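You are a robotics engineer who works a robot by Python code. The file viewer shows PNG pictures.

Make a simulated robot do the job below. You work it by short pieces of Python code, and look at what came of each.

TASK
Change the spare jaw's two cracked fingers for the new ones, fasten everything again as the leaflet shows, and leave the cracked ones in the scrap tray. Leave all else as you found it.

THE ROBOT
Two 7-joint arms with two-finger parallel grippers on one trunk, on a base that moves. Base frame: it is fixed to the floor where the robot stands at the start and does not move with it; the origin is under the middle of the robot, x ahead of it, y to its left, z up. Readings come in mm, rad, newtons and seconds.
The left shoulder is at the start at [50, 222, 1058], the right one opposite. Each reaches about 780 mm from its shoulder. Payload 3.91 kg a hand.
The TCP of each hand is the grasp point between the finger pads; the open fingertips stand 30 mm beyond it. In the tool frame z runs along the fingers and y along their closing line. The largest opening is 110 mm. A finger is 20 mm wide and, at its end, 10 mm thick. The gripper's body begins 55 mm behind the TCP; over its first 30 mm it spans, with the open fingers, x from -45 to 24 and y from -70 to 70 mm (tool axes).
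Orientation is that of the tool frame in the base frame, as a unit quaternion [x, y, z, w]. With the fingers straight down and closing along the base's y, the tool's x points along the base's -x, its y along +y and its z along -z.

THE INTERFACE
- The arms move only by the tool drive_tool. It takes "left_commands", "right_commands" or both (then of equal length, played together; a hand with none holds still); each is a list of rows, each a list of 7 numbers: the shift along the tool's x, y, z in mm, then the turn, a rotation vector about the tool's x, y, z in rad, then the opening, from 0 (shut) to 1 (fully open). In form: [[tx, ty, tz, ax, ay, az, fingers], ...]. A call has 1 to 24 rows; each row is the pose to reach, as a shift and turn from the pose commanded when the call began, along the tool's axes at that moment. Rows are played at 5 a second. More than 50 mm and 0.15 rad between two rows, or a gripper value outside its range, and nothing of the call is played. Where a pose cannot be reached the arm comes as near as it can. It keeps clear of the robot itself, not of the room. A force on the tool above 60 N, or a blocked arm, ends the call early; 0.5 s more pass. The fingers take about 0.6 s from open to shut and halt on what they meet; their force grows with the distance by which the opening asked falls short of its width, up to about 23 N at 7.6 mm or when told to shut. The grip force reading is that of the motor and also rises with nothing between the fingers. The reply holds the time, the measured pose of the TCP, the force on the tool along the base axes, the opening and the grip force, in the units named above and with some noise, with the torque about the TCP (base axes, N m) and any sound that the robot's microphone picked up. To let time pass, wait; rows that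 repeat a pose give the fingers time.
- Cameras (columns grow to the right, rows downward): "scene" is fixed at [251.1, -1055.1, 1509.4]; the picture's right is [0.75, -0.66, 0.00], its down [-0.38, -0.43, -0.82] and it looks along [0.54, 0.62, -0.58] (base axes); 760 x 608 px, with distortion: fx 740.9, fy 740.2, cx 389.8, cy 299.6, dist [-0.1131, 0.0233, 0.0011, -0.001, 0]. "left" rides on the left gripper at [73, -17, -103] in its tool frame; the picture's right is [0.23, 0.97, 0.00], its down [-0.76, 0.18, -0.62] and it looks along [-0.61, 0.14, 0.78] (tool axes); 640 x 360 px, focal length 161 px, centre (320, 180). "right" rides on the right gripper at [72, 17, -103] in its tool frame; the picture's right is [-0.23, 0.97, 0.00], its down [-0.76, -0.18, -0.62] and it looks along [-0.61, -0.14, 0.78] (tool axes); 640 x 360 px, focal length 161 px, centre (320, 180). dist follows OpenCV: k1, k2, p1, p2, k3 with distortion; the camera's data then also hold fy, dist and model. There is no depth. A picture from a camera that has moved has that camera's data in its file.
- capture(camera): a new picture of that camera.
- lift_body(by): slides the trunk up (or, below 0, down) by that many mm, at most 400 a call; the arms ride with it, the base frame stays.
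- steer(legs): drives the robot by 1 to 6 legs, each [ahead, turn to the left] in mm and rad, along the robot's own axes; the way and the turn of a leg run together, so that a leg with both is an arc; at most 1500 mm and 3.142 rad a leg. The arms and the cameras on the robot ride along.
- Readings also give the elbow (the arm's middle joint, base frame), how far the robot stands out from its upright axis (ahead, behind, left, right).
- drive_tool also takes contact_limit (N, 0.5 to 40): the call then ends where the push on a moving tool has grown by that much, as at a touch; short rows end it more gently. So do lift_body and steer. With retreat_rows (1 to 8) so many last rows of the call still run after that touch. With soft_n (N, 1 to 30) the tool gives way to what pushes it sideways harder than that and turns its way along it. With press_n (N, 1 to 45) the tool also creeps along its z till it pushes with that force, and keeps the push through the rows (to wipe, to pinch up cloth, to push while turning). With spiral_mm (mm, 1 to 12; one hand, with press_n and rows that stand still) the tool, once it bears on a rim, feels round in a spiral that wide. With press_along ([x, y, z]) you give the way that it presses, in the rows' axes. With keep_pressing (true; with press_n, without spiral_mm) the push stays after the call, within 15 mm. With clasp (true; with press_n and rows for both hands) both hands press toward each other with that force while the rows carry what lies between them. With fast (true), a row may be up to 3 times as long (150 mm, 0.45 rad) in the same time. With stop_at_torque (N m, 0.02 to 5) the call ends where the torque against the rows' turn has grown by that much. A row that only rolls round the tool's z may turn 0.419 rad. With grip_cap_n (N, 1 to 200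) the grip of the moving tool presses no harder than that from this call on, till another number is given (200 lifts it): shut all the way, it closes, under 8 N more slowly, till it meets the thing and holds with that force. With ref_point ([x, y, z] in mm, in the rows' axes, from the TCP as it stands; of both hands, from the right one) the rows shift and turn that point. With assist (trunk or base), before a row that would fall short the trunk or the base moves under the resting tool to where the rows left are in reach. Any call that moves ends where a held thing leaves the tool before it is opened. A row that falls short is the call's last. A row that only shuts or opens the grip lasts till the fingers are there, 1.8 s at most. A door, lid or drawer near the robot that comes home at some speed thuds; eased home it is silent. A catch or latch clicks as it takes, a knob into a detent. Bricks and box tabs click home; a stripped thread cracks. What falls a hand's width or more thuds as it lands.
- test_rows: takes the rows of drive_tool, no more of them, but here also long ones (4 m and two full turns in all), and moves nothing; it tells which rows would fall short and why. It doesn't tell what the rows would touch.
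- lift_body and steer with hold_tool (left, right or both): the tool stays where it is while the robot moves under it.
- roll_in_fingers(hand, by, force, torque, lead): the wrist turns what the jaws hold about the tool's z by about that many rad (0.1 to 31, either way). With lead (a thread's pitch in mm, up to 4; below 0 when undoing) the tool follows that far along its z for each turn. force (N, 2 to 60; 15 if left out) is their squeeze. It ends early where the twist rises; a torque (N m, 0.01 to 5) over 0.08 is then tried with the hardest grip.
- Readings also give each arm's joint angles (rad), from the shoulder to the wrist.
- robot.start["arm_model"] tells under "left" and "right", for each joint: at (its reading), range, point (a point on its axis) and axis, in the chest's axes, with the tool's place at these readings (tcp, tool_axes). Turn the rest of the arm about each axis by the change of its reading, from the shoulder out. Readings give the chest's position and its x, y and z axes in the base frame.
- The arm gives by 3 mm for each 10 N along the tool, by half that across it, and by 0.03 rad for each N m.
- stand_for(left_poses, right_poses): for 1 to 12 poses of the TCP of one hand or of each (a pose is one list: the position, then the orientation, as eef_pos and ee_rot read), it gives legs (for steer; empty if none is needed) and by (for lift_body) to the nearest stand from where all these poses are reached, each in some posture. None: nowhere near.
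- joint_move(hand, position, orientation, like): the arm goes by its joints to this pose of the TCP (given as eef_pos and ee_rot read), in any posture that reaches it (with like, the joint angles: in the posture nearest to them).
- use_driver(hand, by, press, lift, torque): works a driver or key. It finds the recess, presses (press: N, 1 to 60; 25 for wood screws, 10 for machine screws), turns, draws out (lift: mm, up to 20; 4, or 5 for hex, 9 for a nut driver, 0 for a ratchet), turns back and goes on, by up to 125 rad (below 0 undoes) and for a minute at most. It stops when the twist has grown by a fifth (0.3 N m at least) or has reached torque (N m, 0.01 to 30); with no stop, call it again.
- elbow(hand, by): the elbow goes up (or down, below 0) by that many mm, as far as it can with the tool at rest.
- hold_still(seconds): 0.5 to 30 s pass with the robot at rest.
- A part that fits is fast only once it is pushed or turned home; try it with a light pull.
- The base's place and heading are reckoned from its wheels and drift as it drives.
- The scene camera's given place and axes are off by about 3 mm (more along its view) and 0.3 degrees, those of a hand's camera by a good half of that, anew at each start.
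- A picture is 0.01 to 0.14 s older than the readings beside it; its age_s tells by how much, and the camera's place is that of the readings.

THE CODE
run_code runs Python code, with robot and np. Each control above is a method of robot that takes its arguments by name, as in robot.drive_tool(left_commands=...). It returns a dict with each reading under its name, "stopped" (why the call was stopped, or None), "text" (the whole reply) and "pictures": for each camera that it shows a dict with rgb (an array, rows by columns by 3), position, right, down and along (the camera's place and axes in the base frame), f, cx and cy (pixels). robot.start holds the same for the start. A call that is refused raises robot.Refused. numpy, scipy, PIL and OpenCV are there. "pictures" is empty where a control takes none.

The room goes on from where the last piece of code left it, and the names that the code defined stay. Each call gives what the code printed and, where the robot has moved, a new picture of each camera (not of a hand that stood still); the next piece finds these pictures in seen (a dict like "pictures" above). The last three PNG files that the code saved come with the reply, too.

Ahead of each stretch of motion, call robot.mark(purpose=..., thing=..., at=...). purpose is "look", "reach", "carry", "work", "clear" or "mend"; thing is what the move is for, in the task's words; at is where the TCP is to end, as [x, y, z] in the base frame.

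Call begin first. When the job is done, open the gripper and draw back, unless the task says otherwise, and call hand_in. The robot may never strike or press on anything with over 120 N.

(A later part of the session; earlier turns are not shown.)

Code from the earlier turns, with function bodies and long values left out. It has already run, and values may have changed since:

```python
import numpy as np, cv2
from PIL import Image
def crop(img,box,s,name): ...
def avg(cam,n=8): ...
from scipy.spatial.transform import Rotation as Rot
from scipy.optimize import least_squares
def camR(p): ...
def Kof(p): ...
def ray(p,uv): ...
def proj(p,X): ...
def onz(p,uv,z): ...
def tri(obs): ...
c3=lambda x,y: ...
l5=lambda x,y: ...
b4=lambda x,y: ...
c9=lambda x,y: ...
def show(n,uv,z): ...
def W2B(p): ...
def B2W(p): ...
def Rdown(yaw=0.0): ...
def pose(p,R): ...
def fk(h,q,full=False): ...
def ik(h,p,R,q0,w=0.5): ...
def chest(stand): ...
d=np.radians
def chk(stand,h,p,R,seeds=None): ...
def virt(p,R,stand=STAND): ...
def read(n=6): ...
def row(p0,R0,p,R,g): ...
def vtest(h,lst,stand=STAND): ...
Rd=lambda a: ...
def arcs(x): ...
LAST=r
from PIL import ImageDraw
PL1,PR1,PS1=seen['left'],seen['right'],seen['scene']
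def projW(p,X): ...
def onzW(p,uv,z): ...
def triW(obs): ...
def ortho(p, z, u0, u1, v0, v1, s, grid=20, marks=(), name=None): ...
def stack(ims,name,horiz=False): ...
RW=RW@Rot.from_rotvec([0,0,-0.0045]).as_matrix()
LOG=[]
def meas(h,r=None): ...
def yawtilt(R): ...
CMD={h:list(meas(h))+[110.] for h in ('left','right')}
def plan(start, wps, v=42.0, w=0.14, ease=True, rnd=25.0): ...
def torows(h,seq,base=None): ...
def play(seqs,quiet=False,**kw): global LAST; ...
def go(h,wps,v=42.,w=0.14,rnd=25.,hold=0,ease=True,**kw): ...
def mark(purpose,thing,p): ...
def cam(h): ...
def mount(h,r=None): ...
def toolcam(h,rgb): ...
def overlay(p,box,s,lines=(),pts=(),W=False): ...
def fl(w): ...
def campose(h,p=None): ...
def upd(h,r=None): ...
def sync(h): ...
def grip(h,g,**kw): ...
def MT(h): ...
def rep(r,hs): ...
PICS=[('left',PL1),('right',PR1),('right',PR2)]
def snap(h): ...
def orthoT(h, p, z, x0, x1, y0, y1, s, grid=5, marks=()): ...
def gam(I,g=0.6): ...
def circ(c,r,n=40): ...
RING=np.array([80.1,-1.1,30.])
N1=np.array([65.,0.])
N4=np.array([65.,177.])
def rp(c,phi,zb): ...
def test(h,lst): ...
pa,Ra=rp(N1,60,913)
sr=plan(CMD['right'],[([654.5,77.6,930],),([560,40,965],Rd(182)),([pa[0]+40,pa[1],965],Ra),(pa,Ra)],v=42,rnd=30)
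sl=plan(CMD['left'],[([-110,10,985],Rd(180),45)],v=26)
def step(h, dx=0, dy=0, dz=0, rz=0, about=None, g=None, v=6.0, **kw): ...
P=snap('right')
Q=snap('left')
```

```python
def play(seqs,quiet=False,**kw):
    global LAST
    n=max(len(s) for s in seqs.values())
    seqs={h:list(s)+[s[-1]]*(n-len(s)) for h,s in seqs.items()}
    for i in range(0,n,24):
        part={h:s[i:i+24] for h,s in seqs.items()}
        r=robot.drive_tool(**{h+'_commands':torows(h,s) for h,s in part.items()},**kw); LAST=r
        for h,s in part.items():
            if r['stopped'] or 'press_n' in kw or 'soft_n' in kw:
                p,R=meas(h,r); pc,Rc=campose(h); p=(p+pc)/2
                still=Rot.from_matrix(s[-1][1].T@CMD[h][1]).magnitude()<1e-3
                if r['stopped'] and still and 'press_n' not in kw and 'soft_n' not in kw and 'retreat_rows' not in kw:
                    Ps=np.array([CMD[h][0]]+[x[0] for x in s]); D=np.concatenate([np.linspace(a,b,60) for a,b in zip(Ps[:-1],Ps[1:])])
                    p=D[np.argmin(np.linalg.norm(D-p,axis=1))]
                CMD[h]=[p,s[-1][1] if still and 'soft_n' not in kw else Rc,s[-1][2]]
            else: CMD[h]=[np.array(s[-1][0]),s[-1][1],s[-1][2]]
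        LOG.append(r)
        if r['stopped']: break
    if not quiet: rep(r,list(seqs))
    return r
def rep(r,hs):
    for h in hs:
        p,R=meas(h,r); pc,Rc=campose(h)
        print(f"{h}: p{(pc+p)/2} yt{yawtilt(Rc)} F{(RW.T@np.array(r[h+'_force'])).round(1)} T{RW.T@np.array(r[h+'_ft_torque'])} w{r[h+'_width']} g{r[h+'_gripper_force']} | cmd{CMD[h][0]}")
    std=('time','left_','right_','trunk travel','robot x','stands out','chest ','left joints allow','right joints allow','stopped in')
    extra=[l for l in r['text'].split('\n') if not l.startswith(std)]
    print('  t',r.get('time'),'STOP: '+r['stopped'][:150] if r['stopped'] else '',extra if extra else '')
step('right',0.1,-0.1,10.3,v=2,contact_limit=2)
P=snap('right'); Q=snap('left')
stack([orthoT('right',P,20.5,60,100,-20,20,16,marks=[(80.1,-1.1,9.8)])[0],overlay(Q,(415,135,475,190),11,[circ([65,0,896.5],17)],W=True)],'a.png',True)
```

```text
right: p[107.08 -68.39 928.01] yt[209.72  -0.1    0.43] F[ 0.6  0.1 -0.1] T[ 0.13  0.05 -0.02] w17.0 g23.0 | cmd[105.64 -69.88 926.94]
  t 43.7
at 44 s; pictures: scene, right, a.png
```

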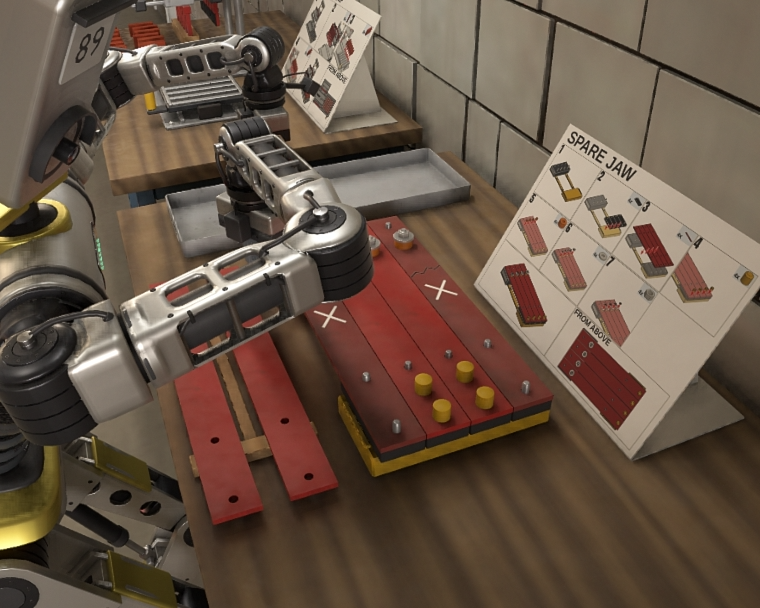

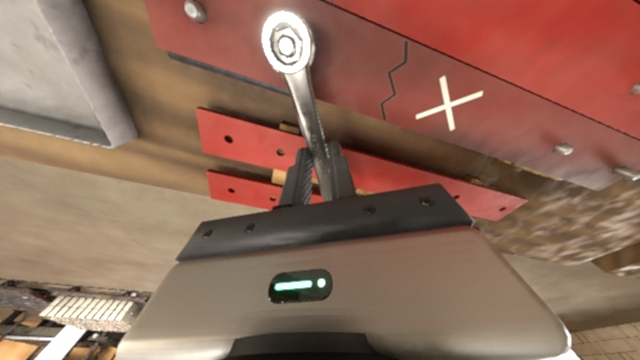

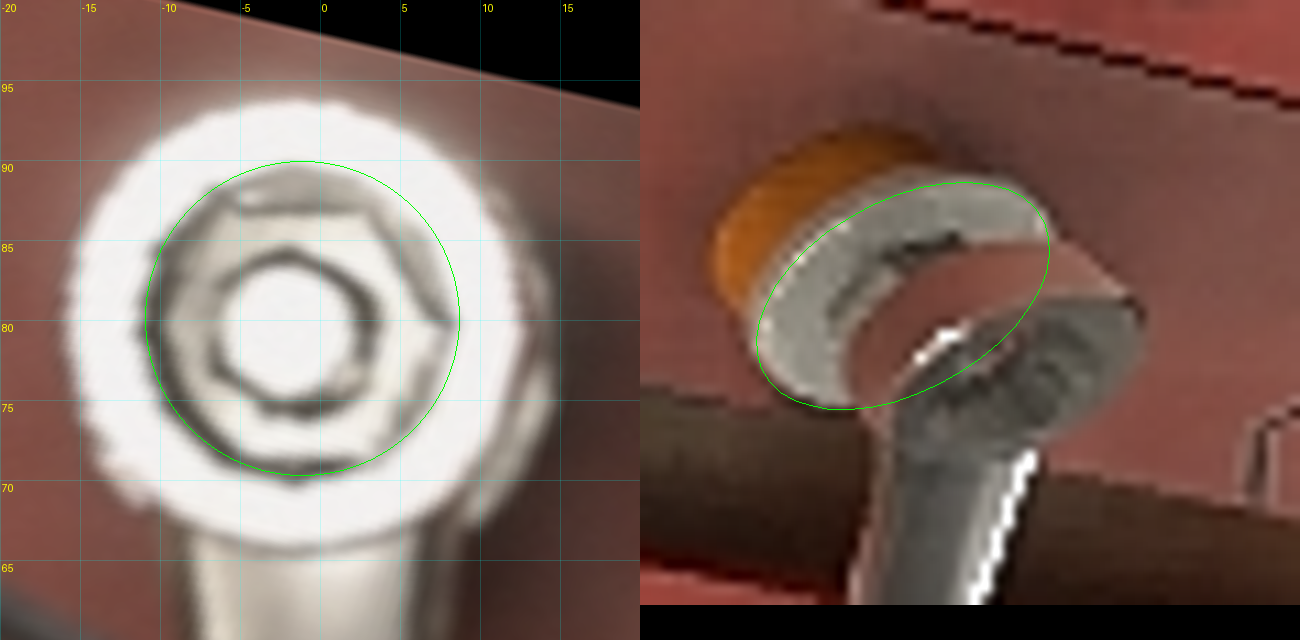

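```python
from scipy import ndimage as ndi
def samp(p,X,tool=None):
    uv=proj(toolcam(tool,None),X) if tool else projW(p,X); uv=np.atleast_2d(uv)
    return np.stack([ndi.map_coordinates(p['rgb'][...,k].astype(float),[uv[:,1]-.5,uv[:,0]-.5],order=3,mode='nearest') for k in range(3)],1)
def fitcirc(p,c,r,tool=None,angs=None,band=2.0,fn=lambda c:c[:,2],sign=-1,ex=(1,0,0),ey=(0,1,0),it=3,fixr=False):
    # edge fit of a circle in its plane; sign -1: fn falls outward
    c=np.array(c,float);ex=np.array(ex,float);ey=np.array(ey,float); angs=np.radians(np.arange(0,360,6) if angs is None else angs)
    for _ in range(it):
        ts=np.linspace(-band,band,41); E=[];Wt=[]
        D=np.cos(angs)[:,None]*ex+np.sin(angs)[:,None]*ey
        X=(c+(r+ts)[None,:,None]*D[:,None,:]).reshape(-1,3); val=fn(samp(p,X,tool)).reshape(len(angs),-1)
        g=np.gradient(ndi.gaussian_filter1d(val,2,axis=1),axis=1); g=g*sign if sign else abs(g)
        k=g[:,2:-2].argmax(1)+2; E=(r+ts[k])[:,None]*np.stack([np.cos(angs),np.sin(angs)],1); Wt=np.sqrt(np.clip(g[np.arange(len(k)),k],0,None)); Wt/=Wt.max()
        s=least_squares(lambda x:Wt*(np.linalg.norm(E-x[:2],axis=1)-(r if fixr else x[2])),[0,0,r],loss='soft_l1',f_scale=.15)
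        c=c+s.x[0]*ex+s.x[1]*ey; r=r if fixr else s.x[2]
    return c,round(float(r),2),round(float(np.median(abs(s.fun))),2)
A=np.r_[np.arange(-130,30,5),np.arange(-150,-130,5)]
for nm,pp in [('table',PICS[-7][1]),('hover',PICS[-6][1]),('hover2',PICS[-4][1]),('now',P)]:
    print(nm,fitcirc(pp,[80,-1.2,20.5],13.6,'right',A))
def ringlines(c,R=np.eye(3)):
    return [np.array(c)+np.array(circ([0,0,z],rr))@R.T for z,rr in ((0,13.4),(9.5,13.4),(9.5,9.3))]
stack([overlay(Q,(425,140,475,185),16,ringlines([65.3,0,zz]),W=True) for zz in (903,905)],'a.png',True)
overlay(PICS[-3][1],(425,140,475,185),16,ringlines([65.3,0,907.6]),W=True).save('b.png')
```

```text
table (array([79.78, -1.21, 20.5 ]), 13.32, 0.0)
hover (array([79.88, -1.18, 20.5 ]), 13.46, 0.06)
hover2 (array([79.91, -1.26, 20.5 ]), 13.41, 0.07)
now (array([79.79, -1.83, 20.5 ]), 13.99, 0.1)
at 44 s; pictures: a.png, b.png
```

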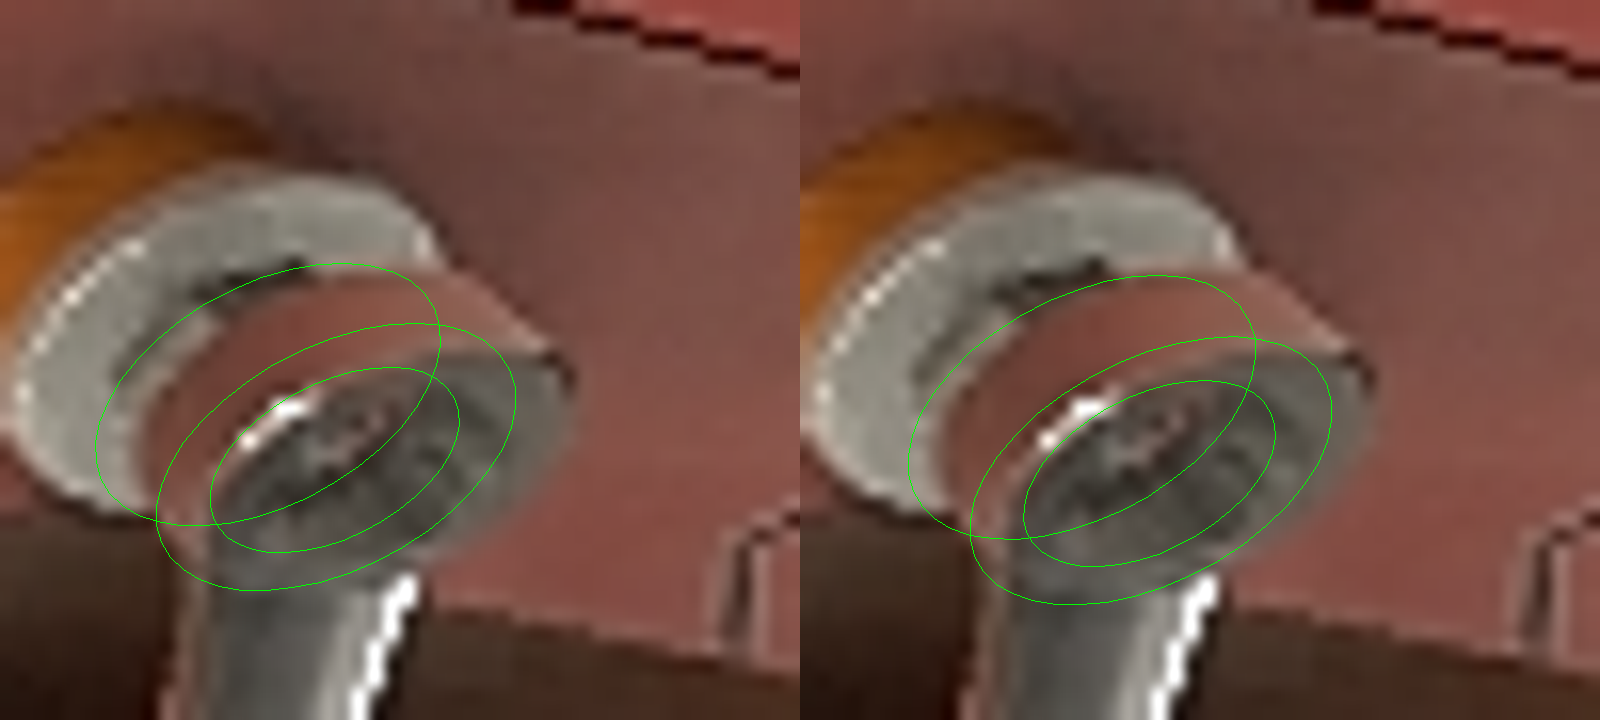

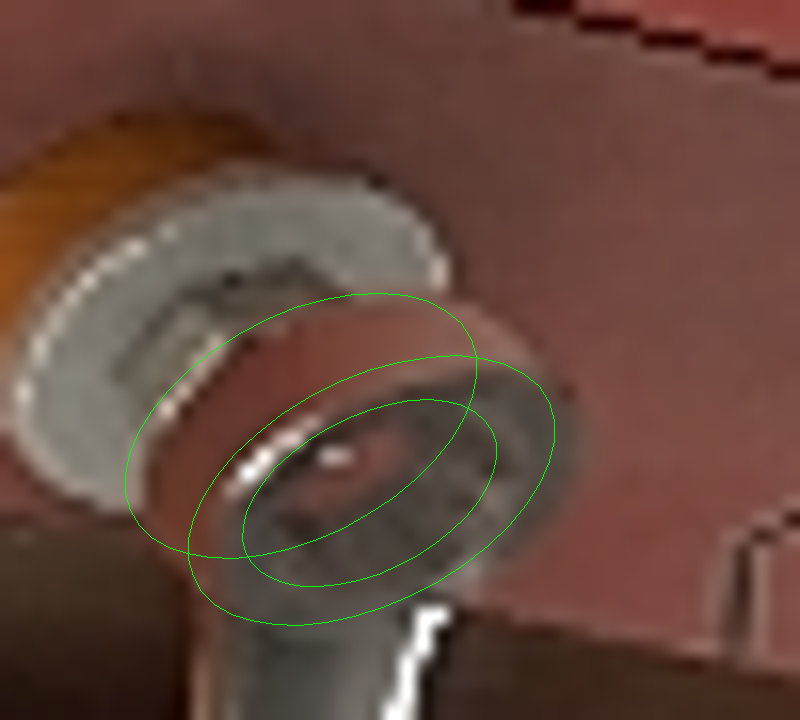

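```python
Q2=PICS[-3][1]; P2=PICS[-4][1]
stack([overlay(Q2,(410,140,490,240),9),overlay(Q,(410,140,490,240),9)],'a.png',True)
stack([overlay(P2,(250,0,370,215),5),overlay(P,(250,0,370,215),5)],'b.png',True)
for X in ([65,0,905],[66,0,905],[65,1,905],[65,0,906],[157,-160,912],[157,-160,902]): print(X,projW(Q,X))
```

```text
[65, 0, 905] [442.26 165.73]
[66, 0, 905] [442.9  165.87]
[65, 1, 905] [442.76 165.13]
[65, 0, 906] [442.7  166.14]
[157, -160, 912] [429.72 241.29]
[157, -160, 902] [427.13 236.82]
at 44 s; pictures: a.png, b.png
```

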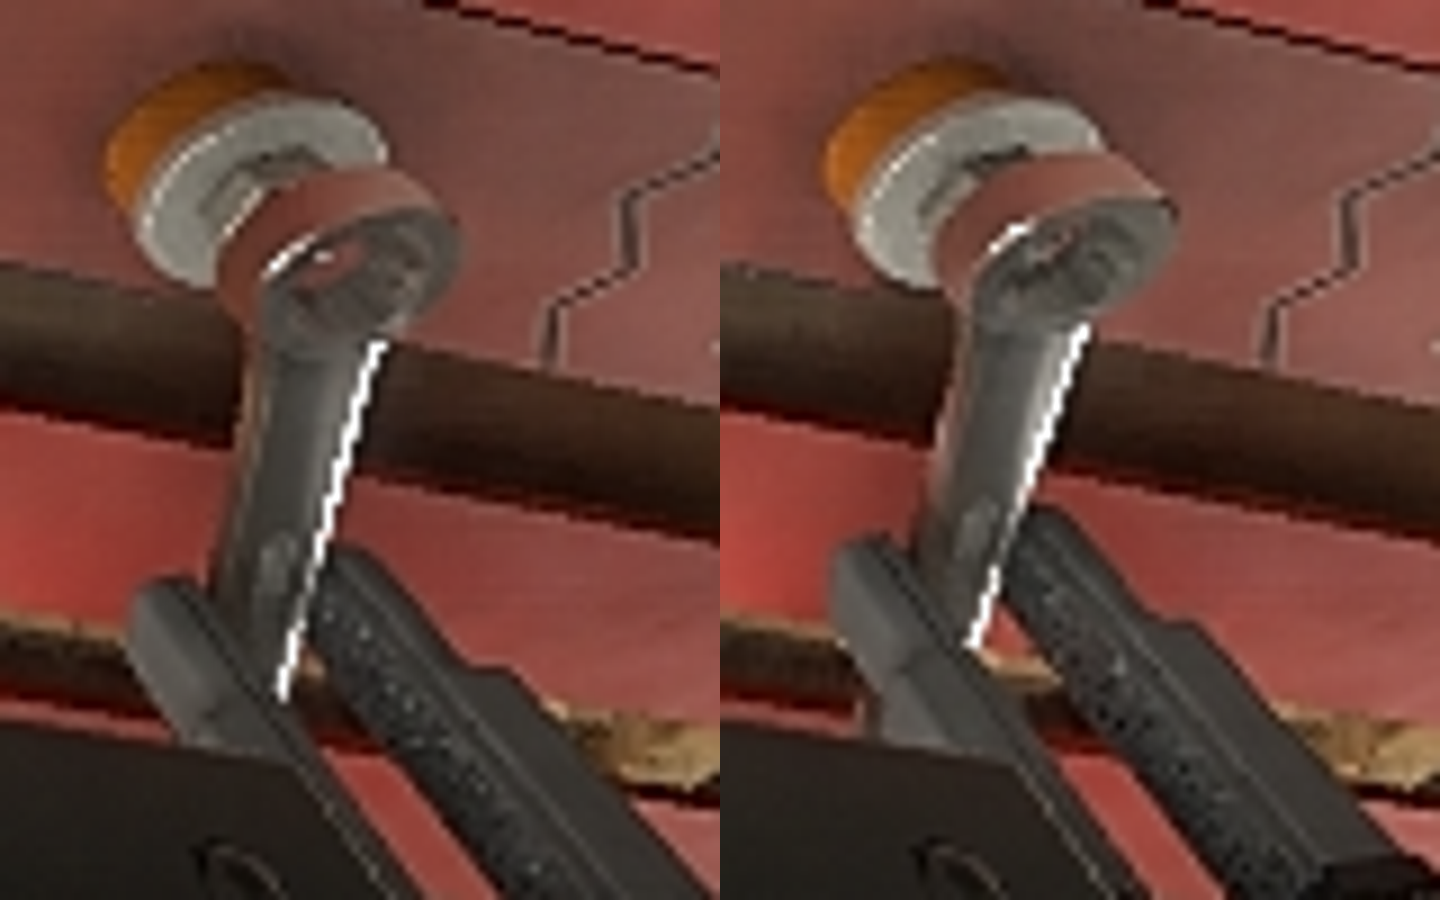

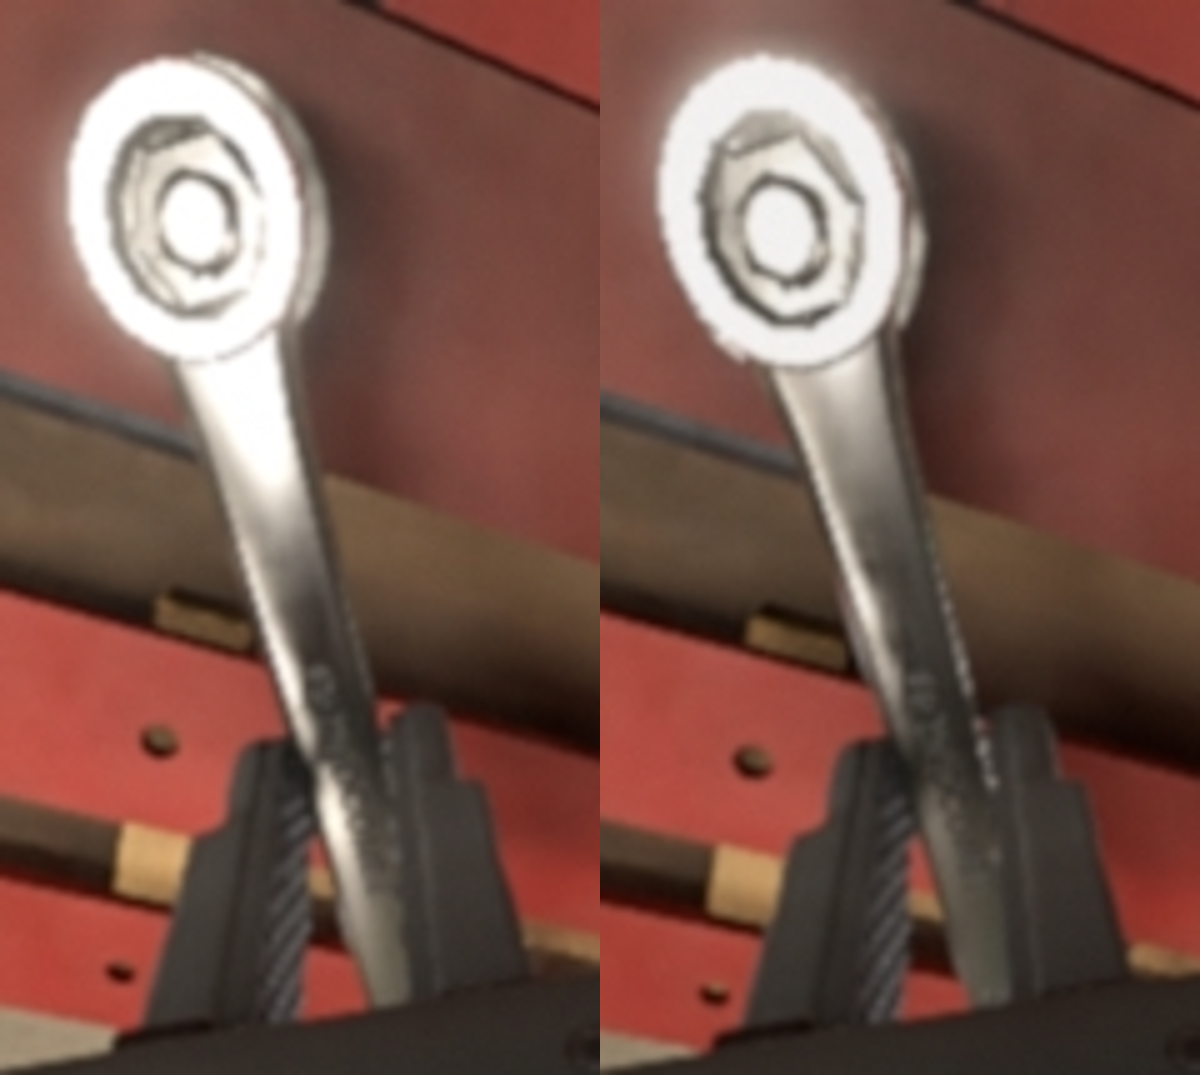

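```python
TH=4.7; RING=np.array([80.1,-0.95,23.4])
def RS(): return Rot.from_rotvec([0,d(TH),0]).as_matrix()
def spframe(h='right'):
    p,R=CMD[h][0],CMD[h][1]; return p+R@RING,R@RS().T.T
def rp(c,phi,zb):
    R=Rd(270-phi)@RS().T; return np.array([c[0],c[1],zb])-R@RING,R
def spcam(p):
    t,Rm=MT('right'); Rs=RS(); R=Rs.T@Rm
    return dict(position=Rs.T@(t-RING),right=R[:,0],down=R[:,1],along=R[:,2],f=161.2,cx=320.,cy=180.,rgb=p['rgb'])
def orthoC(tc,z,x0,x1,y0,y1,s,grid=5,marks=(),polys=()):
    nx,ny=int((x1-x0)*s),int((y1-y0)*s)
    yy,xx=np.meshgrid(y0+(np.arange(ny)+.5)/s,x1-(np.arange(nx)+.5)/s)
    c=(np.stack([xx.ravel(),yy.ravel(),np.full(xx.size,z)],1)-tc['position'])@camR(tc)
    mx=c[:,0]/c[:,2]*161.2+319.5;my=c[:,1]/c[:,2]*161.2+179.5
    im=cv2.remap(tc['rgb'],mx.reshape(nx,ny).astype(np.float32),my.reshape(nx,ny).astype(np.float32),cv2.INTER_CUBIC)
    I=Image.fromarray(im); D=ImageDraw.Draw(I,'RGBA')
    for y in np.arange(np.ceil(y0/grid)*grid,y1,grid): D.line([((y-y0)*s,0),((y-y0)*s,nx)],fill=(0,200,255,70)); D.text(((y-y0)*s+2,2),f'{y:g}',fill=(255,255,0))
    for x in np.arange(np.ceil(x0/grid)*grid,x1,grid): D.line([(0,(x1-x)*s),(ny,(x1-x)*s)],fill=(0,200,255,70)); D.text((2,(x1-x)*s+2),f'{x:g}',fill=(255,255,0))
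    for m in marks:
        a,b,rr=(m[1]-y0)*s,(x1-m[0])*s,m[2]*s; D.ellipse([a-rr,b-rr,a+rr,b+rr],outline=(0,200,0,255))
    for L in polys: D.line([((q[1]-y0)*s,(x1-q[0])*s) for q in L],fill=(255,0,255,255))
    return I
def sampC(tc,X):
    uv=np.atleast_2d(proj(tc,X))
    return np.stack([ndi.map_coordinates(tc['rgb'][...,k].astype(float),[uv[:,1]-.5,uv[:,0]-.5],order=3,mode='nearest') for k in range(3)],1)
_samp0=samp
def samp(p,X,tool=None): return sampC(p,X) if tool=='raw' else _samp0(p,X,tool)
def hexa(c,r,a): return [[c[0]+r*np.cos(d(a+60*k)),c[1]+r*np.sin(d(a+60*k))] for k in range(7)]
def ringlook(gap,name='a.png'):
    # gap: ring's underside above the nut's top
    P=snap('right'); tc=spcam(P)
    rc=fitcirc(tc,[0,0,-10],13.4,'raw',A); sc=fitcirc(tc,[0,0,gap-2.5],3.9,'raw',band=1.6)
    print('ring top',rc,'stud top',sc,'offset',sc[0][:2]-rc[0][:2])
    stack([orthoC(tc,-10,-18,18,-18,18,18,marks=[(*rc[0][:2],rc[1])]),orthoC(tc,gap,-18,18,-18,18,18,marks=[(*sc[0][:2],5)],polys=[hexa(sc[0],9.8,90)])],name,True)
    return rc,sc
ringlook(0,'b.png')
c,_=spframe(); print(c)
PHI=60.
cur=c+Rd(210)@np.array([-0.9,-0.6,-1.2])
mark('mend','spanner',rp(cur,PHI,cur[2])[0])
go('right',[rp(cur,PHI,cur[2])],v=4,w=0.04,ease=False)
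ringlook(1.5)
```

```text
ring top (array([ -0.09,   0.25, -10.  ]), 13.21, 0.09) stud top (array([-0.59, -1.1 , -2.5 ]), 4.09, 0.07) offset [-0.51 -1.35]
[ 64.76  -0.98 903.54]
right: p[104.86 -66.35 934.64] yt[209.69   2.42  -4.06] F[-0.1 -0.6 -1.6] T[0.01 0.03 0.  ] w17.0 g23.0 | cmd[104.47 -69.06 934.62]
  t 44.6  
ring top (array([ -0.23,   0.28, -10.  ]), 13.36, 0.08) stud top (array([-0.81, -0.99, -1.  ]), 4.14, 0.07) offset [-0.58 -1.26]
at 45 s; pictures: scene, right, b.png, a.png
```

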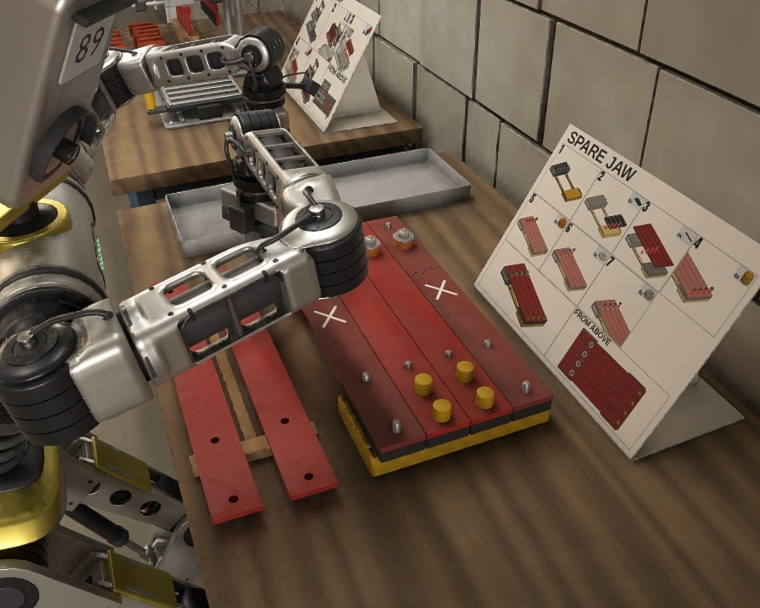

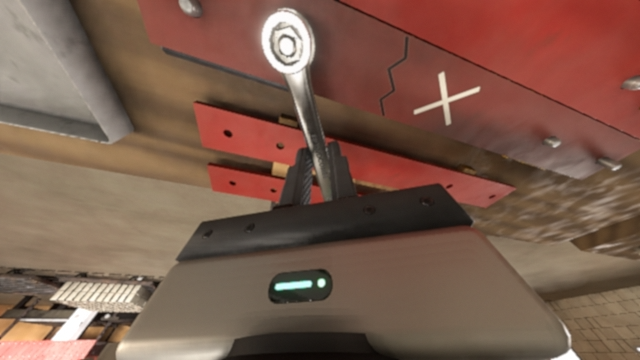

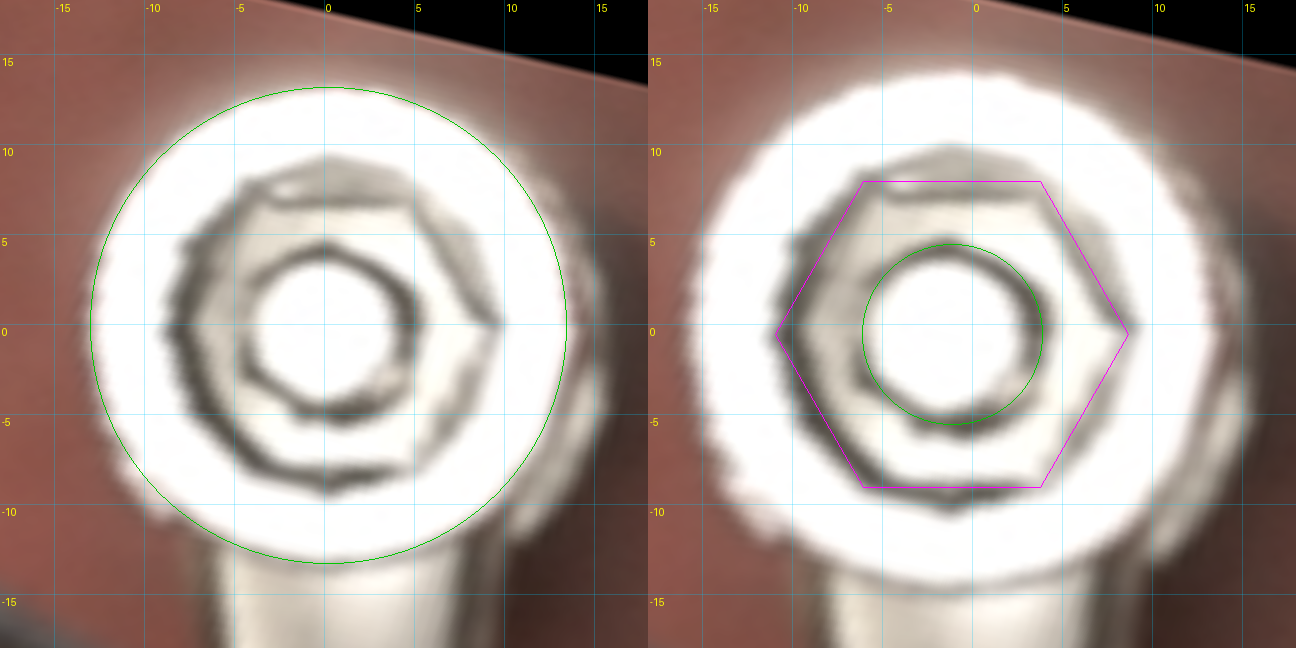

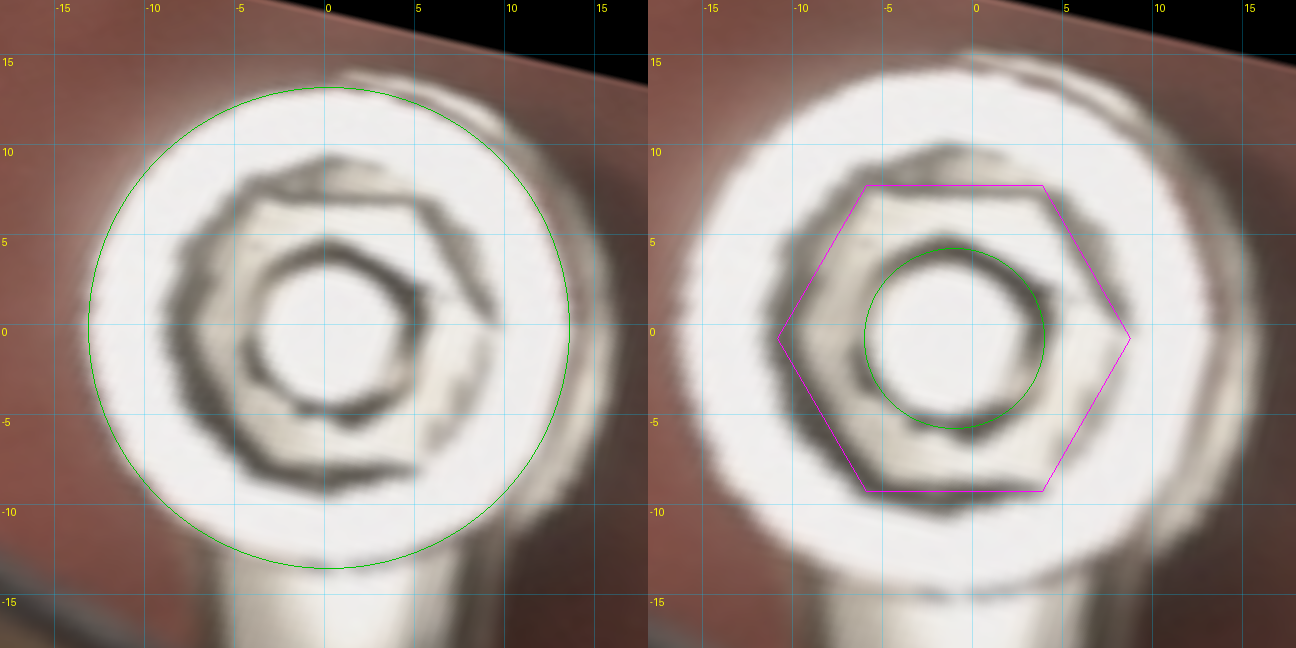

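```python
def rstep(dx=0,dy=0,dz=0,dphi=0,v=3.,w=0.05,ease=False,**kw):
    # move the ring in the spanner's axes (dz down); dphi: clockwise from above, degrees
    global PHI
    p,R=CMD['right'][0],CMD['right'][1]; c=p+R@RING; Rsp=R@RS()
    c2=c+Rsp@np.array([dx,dy,dz])
    n=max(1,int(np.ceil(max(np.linalg.norm([dx,dy,dz])/v,abs(d(dphi))/w)-1e-9))); seq=[]
    for k in np.arange(1,n+1)/n:
        Rk=Rot.from_rotvec([0,0,-d(dphi)*k]).as_matrix()@R; seq.append((c+(c2-c)*k-Rk@RING,Rk,0))
    r=play({'right':seq},**kw); PHI=270-yawtilt(CMD['right'][1]@RS())[0]; return r
rstep(-0.6,-1.2,0)
ringlook(1.5);
```

```text
right: p[105.41 -68.13 935.47] yt[209.69   2.33  -3.99] F[-0.1  0.1 -1.4] T[ 0.06 -0.01  0.  ] w17.0 g23.0 | cmd[103.73 -70.18 934.62]
  t 45.2  
ring top (array([ -0.14,   0.16, -10.  ]), 13.31, 0.09) stud top (array([ 1.06, -0.16, -1.  ]), 4.15, 0.01) offset [ 1.21 -0.32]
at 45 s; pictures: scene, a.png
```

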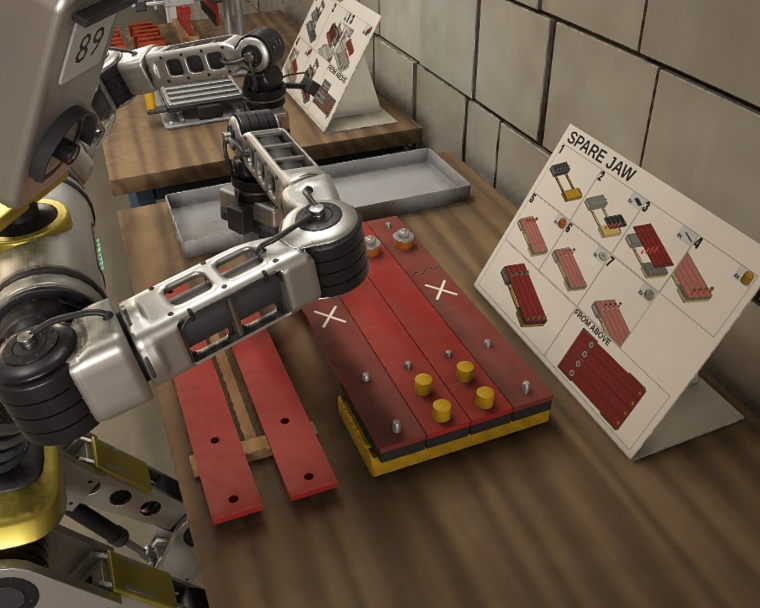

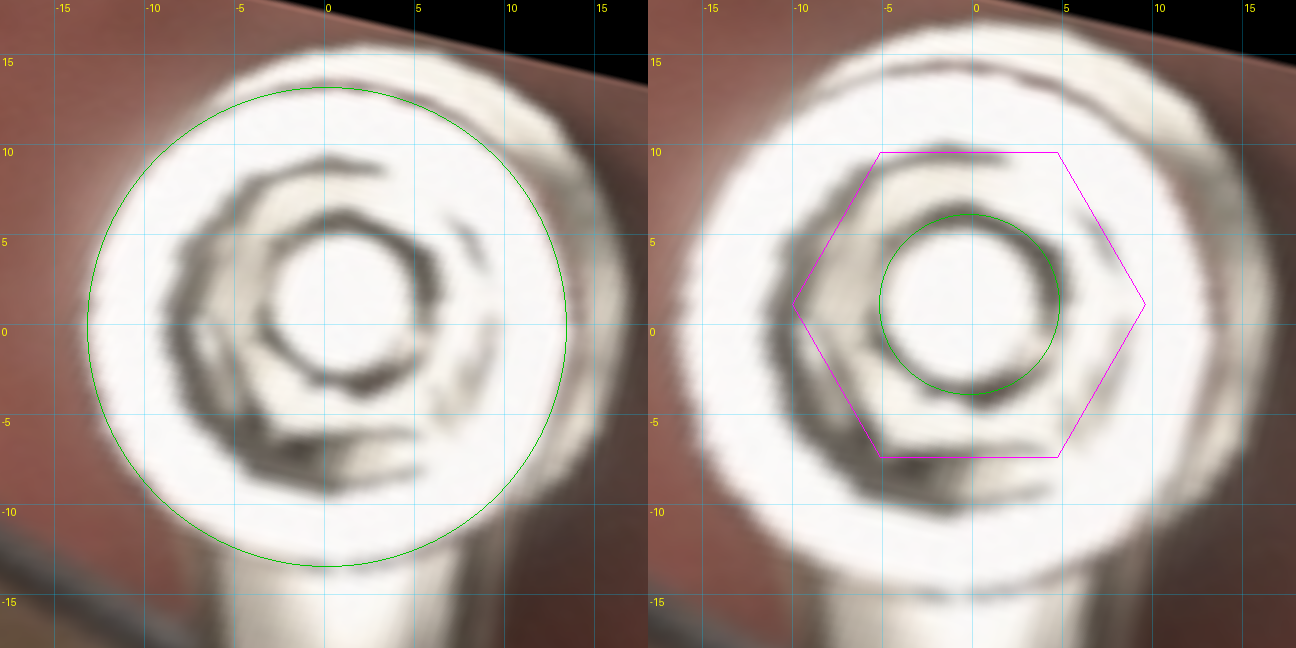

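```python
def ringoff(gap):
    P=cam('right'); tc=spcam(P)
    rc=fitcirc(tc,[0,0,-10],13.4,'raw',A); sc=fitcirc(tc,[0,0,gap-2.5],3.9,'raw',band=1.6)
    return sc[0][:2]-rc[0][:2],rc[1],P['age_s']
for i in range(2):
    LAST=robot.hold_still(seconds=0.5); print(ringoff(1.5),campose('right')[0],meas('right')[0],B2W(LAST['chest position']),LAST['right_joint angles'])
```

```text
(array([ 0.85, -2.57]), 15.1, 0.027) [105.19 -67.71 936.25] [105.7  -68.12 935.  ] [ 219.53 -393.29 1058.2 ] [1.723, -0.117, -1.503, 1.517, -1.351, 1.665, 1.133]
(array([ 0.79, -2.55]), 15.05, 0.038) [105.27 -67.68 936.25] [105.8  -68.09 935.  ] [ 219.53 -393.29 1058.2 ] [1.723, -0.117, -1.503, 1.517, -1.351, 1.665, 1.133]
at 46 s; pictures: scene
```

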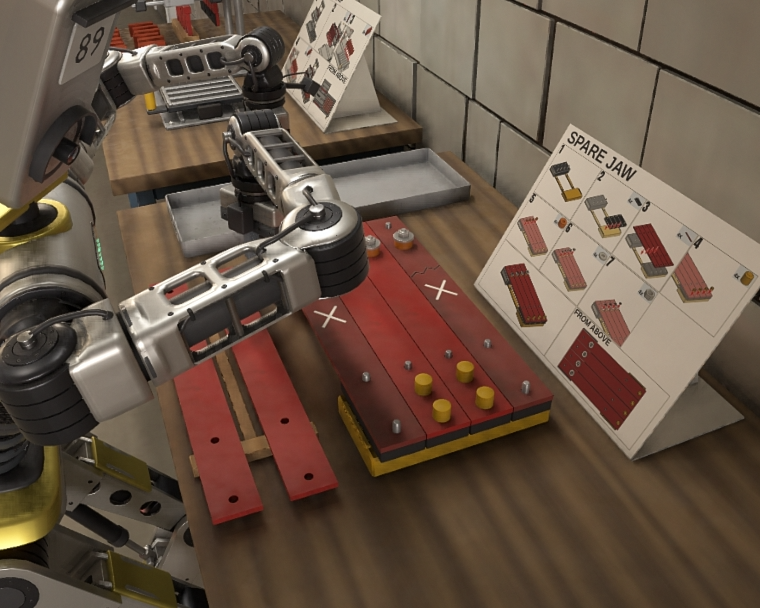

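```python
A=np.arange(-150,-20,4)
def ringfit(P,gap):
    tc=spcam(P)
    rc=fitcirc(tc,[-0.15,0.2,-10],13.33,'raw',A,band=0.9,it=2); sc=fitcirc(tc,[0,0,gap-2.5],3.9,'raw',band=1.8)
    return tc,rc,sc
def ringlook(gap,name='a.png'):
    P=snap('right'); tc,rc,sc=ringfit(P,gap)
    print('ring top',rc,'stud top',sc,'offset',sc[0][:2]-rc[0][:2])
    stack([orthoC(tc,-10,-18,18,-18,18,14,marks=[(*rc[0][:2],rc[1])]),orthoC(tc,gap,-18,18,-18,18,14,marks=[(*sc[0][:2],5)],polys=[hexa(sc[0],9.8,90)])],name,True)
    return rc,sc
ringlook(1.5);
```

```text
ring top (array([ -0.24,  -0.01, -10.  ]), 13.1, 0.04) stud top (array([ 0.91, -0.38, -1.  ]), 4.1, 0.07) offset [ 1.15 -0.37]
at 46 s; pictures: a.png
```

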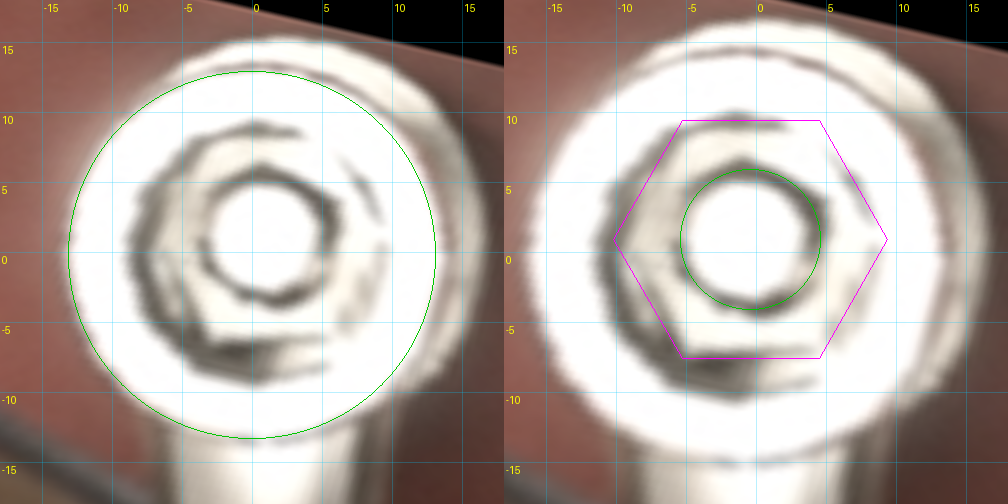

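```python
mark('work','nut of the near cracked finger',rp(N1,60,897)[0])
rstep(1.0,-0.5,1.3)
ringlook(0.3);
```

```text
right: p[104.7  -68.16 933.37] yt[209.72   2.38  -3.97] F[-0.6 -0.7 -0.5] T[ 0.09  0.03 -0.02] w17.0 g23.3 | cmd[102.8  -69.57 933.32]
  t 46.7  
ring top (array([ -0.25,   0.19, -10.  ]), 13.35, 0.05) stud top (array([-0.81,  0.86, -2.2 ]), 4.1, 0.07) offset [-0.57  0.67]
at 47 s; pictures: scene, a.png
```

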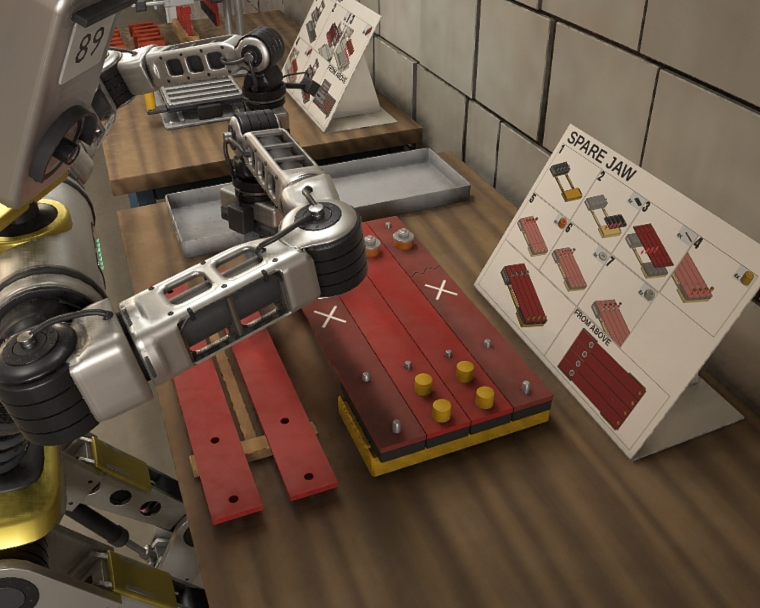

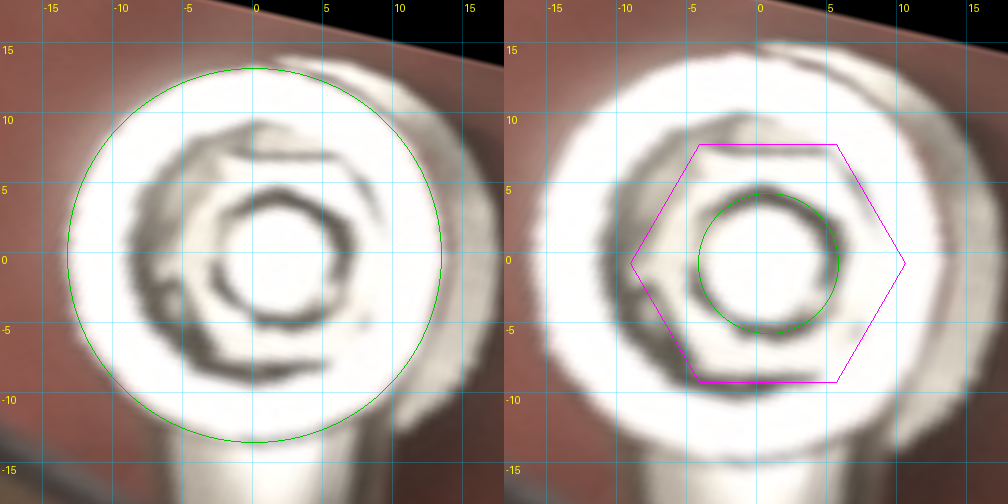

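```python
def rpath(offs,**kw):
    # offs: (dx,dy,dz,dphi) of the ring from where it is commanded now
    global PHI
    p,R=CMD['right'][0],CMD['right'][1]; c=p+R@RING; Rsp=R@RS(); seq=[]
    for o in offs:
        Rk=Rot.from_rotvec([0,0,-d(o[3] if len(o)>3 else 0)]).as_matrix()@R; seq.append((c+Rsp@np.array(o[:3],float)-Rk@RING,Rk,0))
    r=play({'right':seq},**kw); PHI=270-yawtilt(CMD['right'][1]@RS())[0]; return r
offs=[(-0.55,0.55,0.7)]+[(-0.5+0.6*np.cos(a),0.45+0.6*np.sin(a),0.9+0.22*k) for k,a in enumerate(np.radians(135+np.arange(7)*60))]+[(-0.5,0.45,2.5)]
rpath(offs,contact_limit=3.5)
ringlook(-1.5)
Q=snap('left'); overlay(Q,(425,140,475,185),14).save('b.png')
```

```text
right: p[105.72 -67.62 931.65] yt[209.67   2.21  -3.92] F[ 1.  -1.4  0.1] T[0.11 0.07 0.  ] w17.0 g22.4 | cmd[103.44 -69.77 930.82]
  t 48.7  
ring top (array([ -0.36,  -0.27, -10.  ]), 13.4, 0.04) stud top (array([ 0.42,  0.2 , -4.  ]), 4.09, 0.07) offset [0.78 0.47]
at 49 s; pictures: scene, a.png, b.png
```

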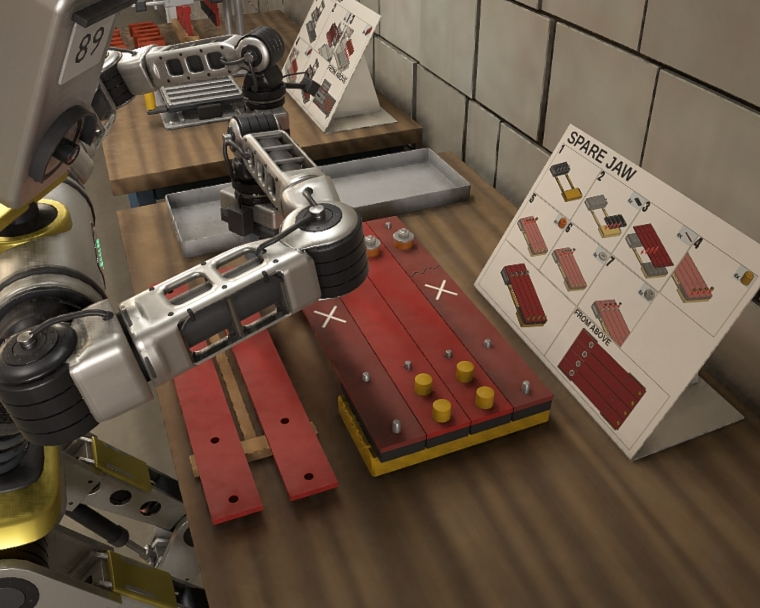

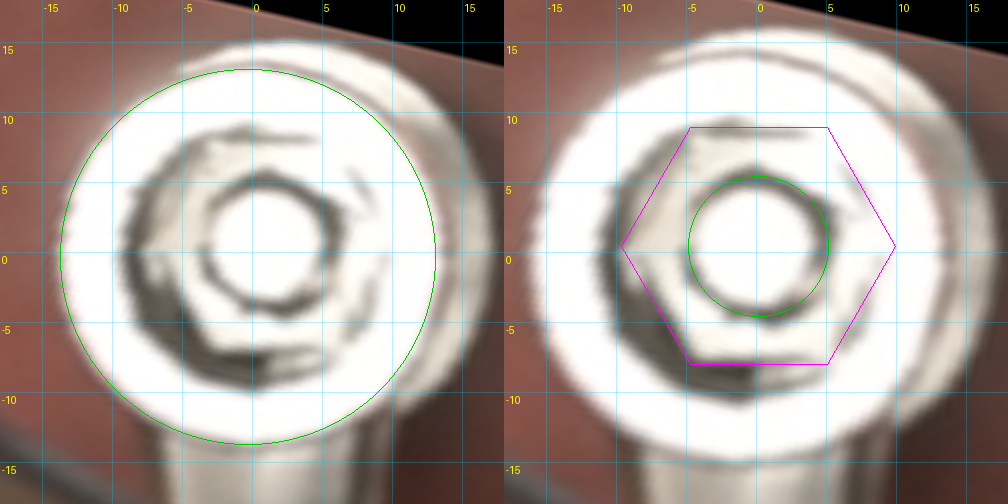

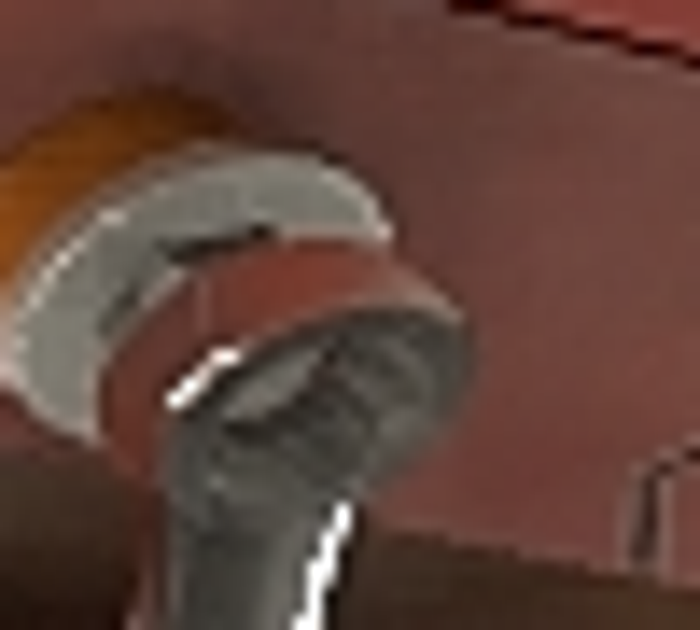

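```python
rstep(0.5,0.2,0.5)
ringlook(-1.5)
Q=snap('left'); overlay(Q,(425,140,475,185),14).save('b.png')
```

```text
right: p[105.73 -67.64 931.56] yt[209.68   2.21  -3.94] F[ 0.4 -1.2 -0.6] T[0.05 0.07 0.  ] w17.0 g23.6 | cmd[103.36 -69.24 930.32]
  t 49.0  
ring top (array([ -0.33,  -0.25, -10.  ]), 13.44, 0.05) stud top (array([ 0.43,  0.19, -4.  ]), 4.09, 0.07) offset [0.76 0.44]
at 49 s; pictures: scene, a.png, b.png
```

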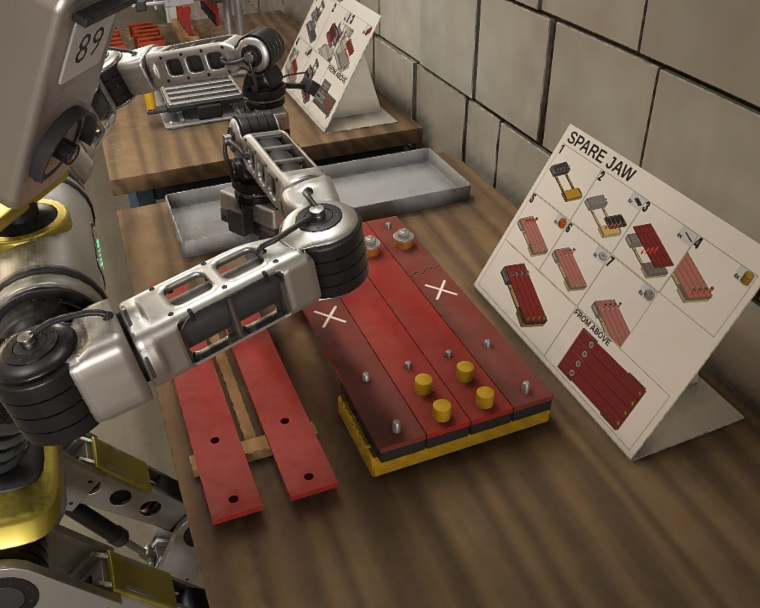

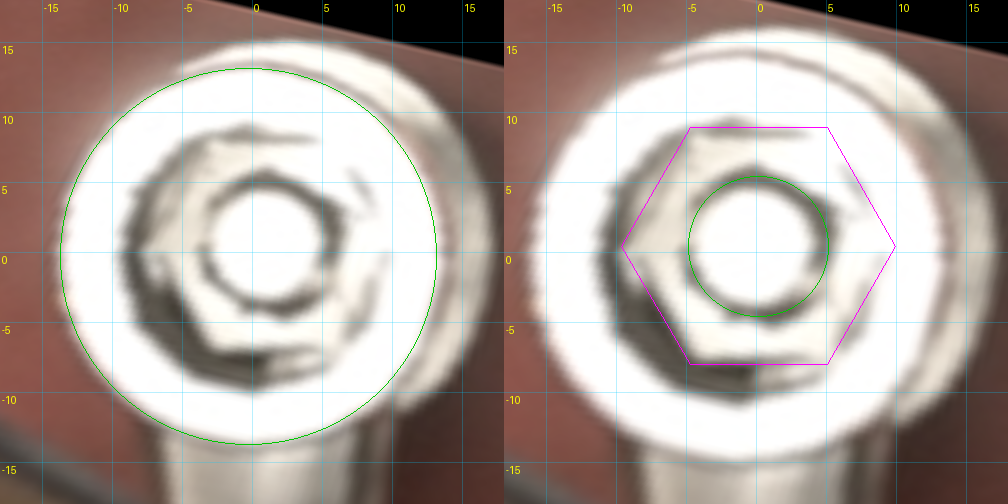

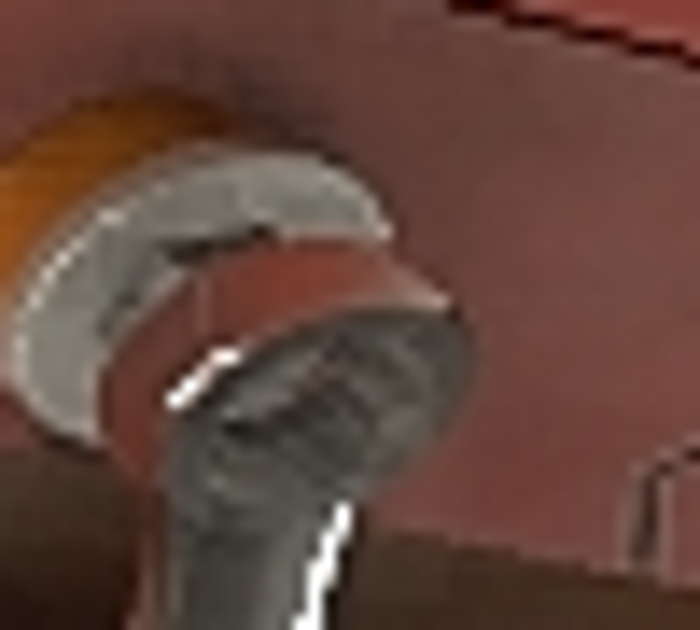

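```python
rpath([(0.4*k,0.2*k,0.15*k) for k in range(1,5)],contact_limit=3.5)
ringlook(-1.5)
Q=snap('left'); overlay(Q,(425,140,475,185),14).save('b.png')
```

```text
right: p[104.88 -65.58 928.65] yt[209.68   2.22  -3.91] F[-0.1  0.4 -0.5] T[0.04 0.04 0.03] w17.0 g23.0 | cmd[103.26 -67.46 929.72]
  t 50.3  
ring top (array([ -0.53,  -0.76, -10.  ]), 13.65, 0.05) stud top (array([-2.1 , -1.43, -4.  ]), 4.19, 0.07) offset [-1.56 -0.67]
at 50 s; pictures: scene, a.png, b.png
```

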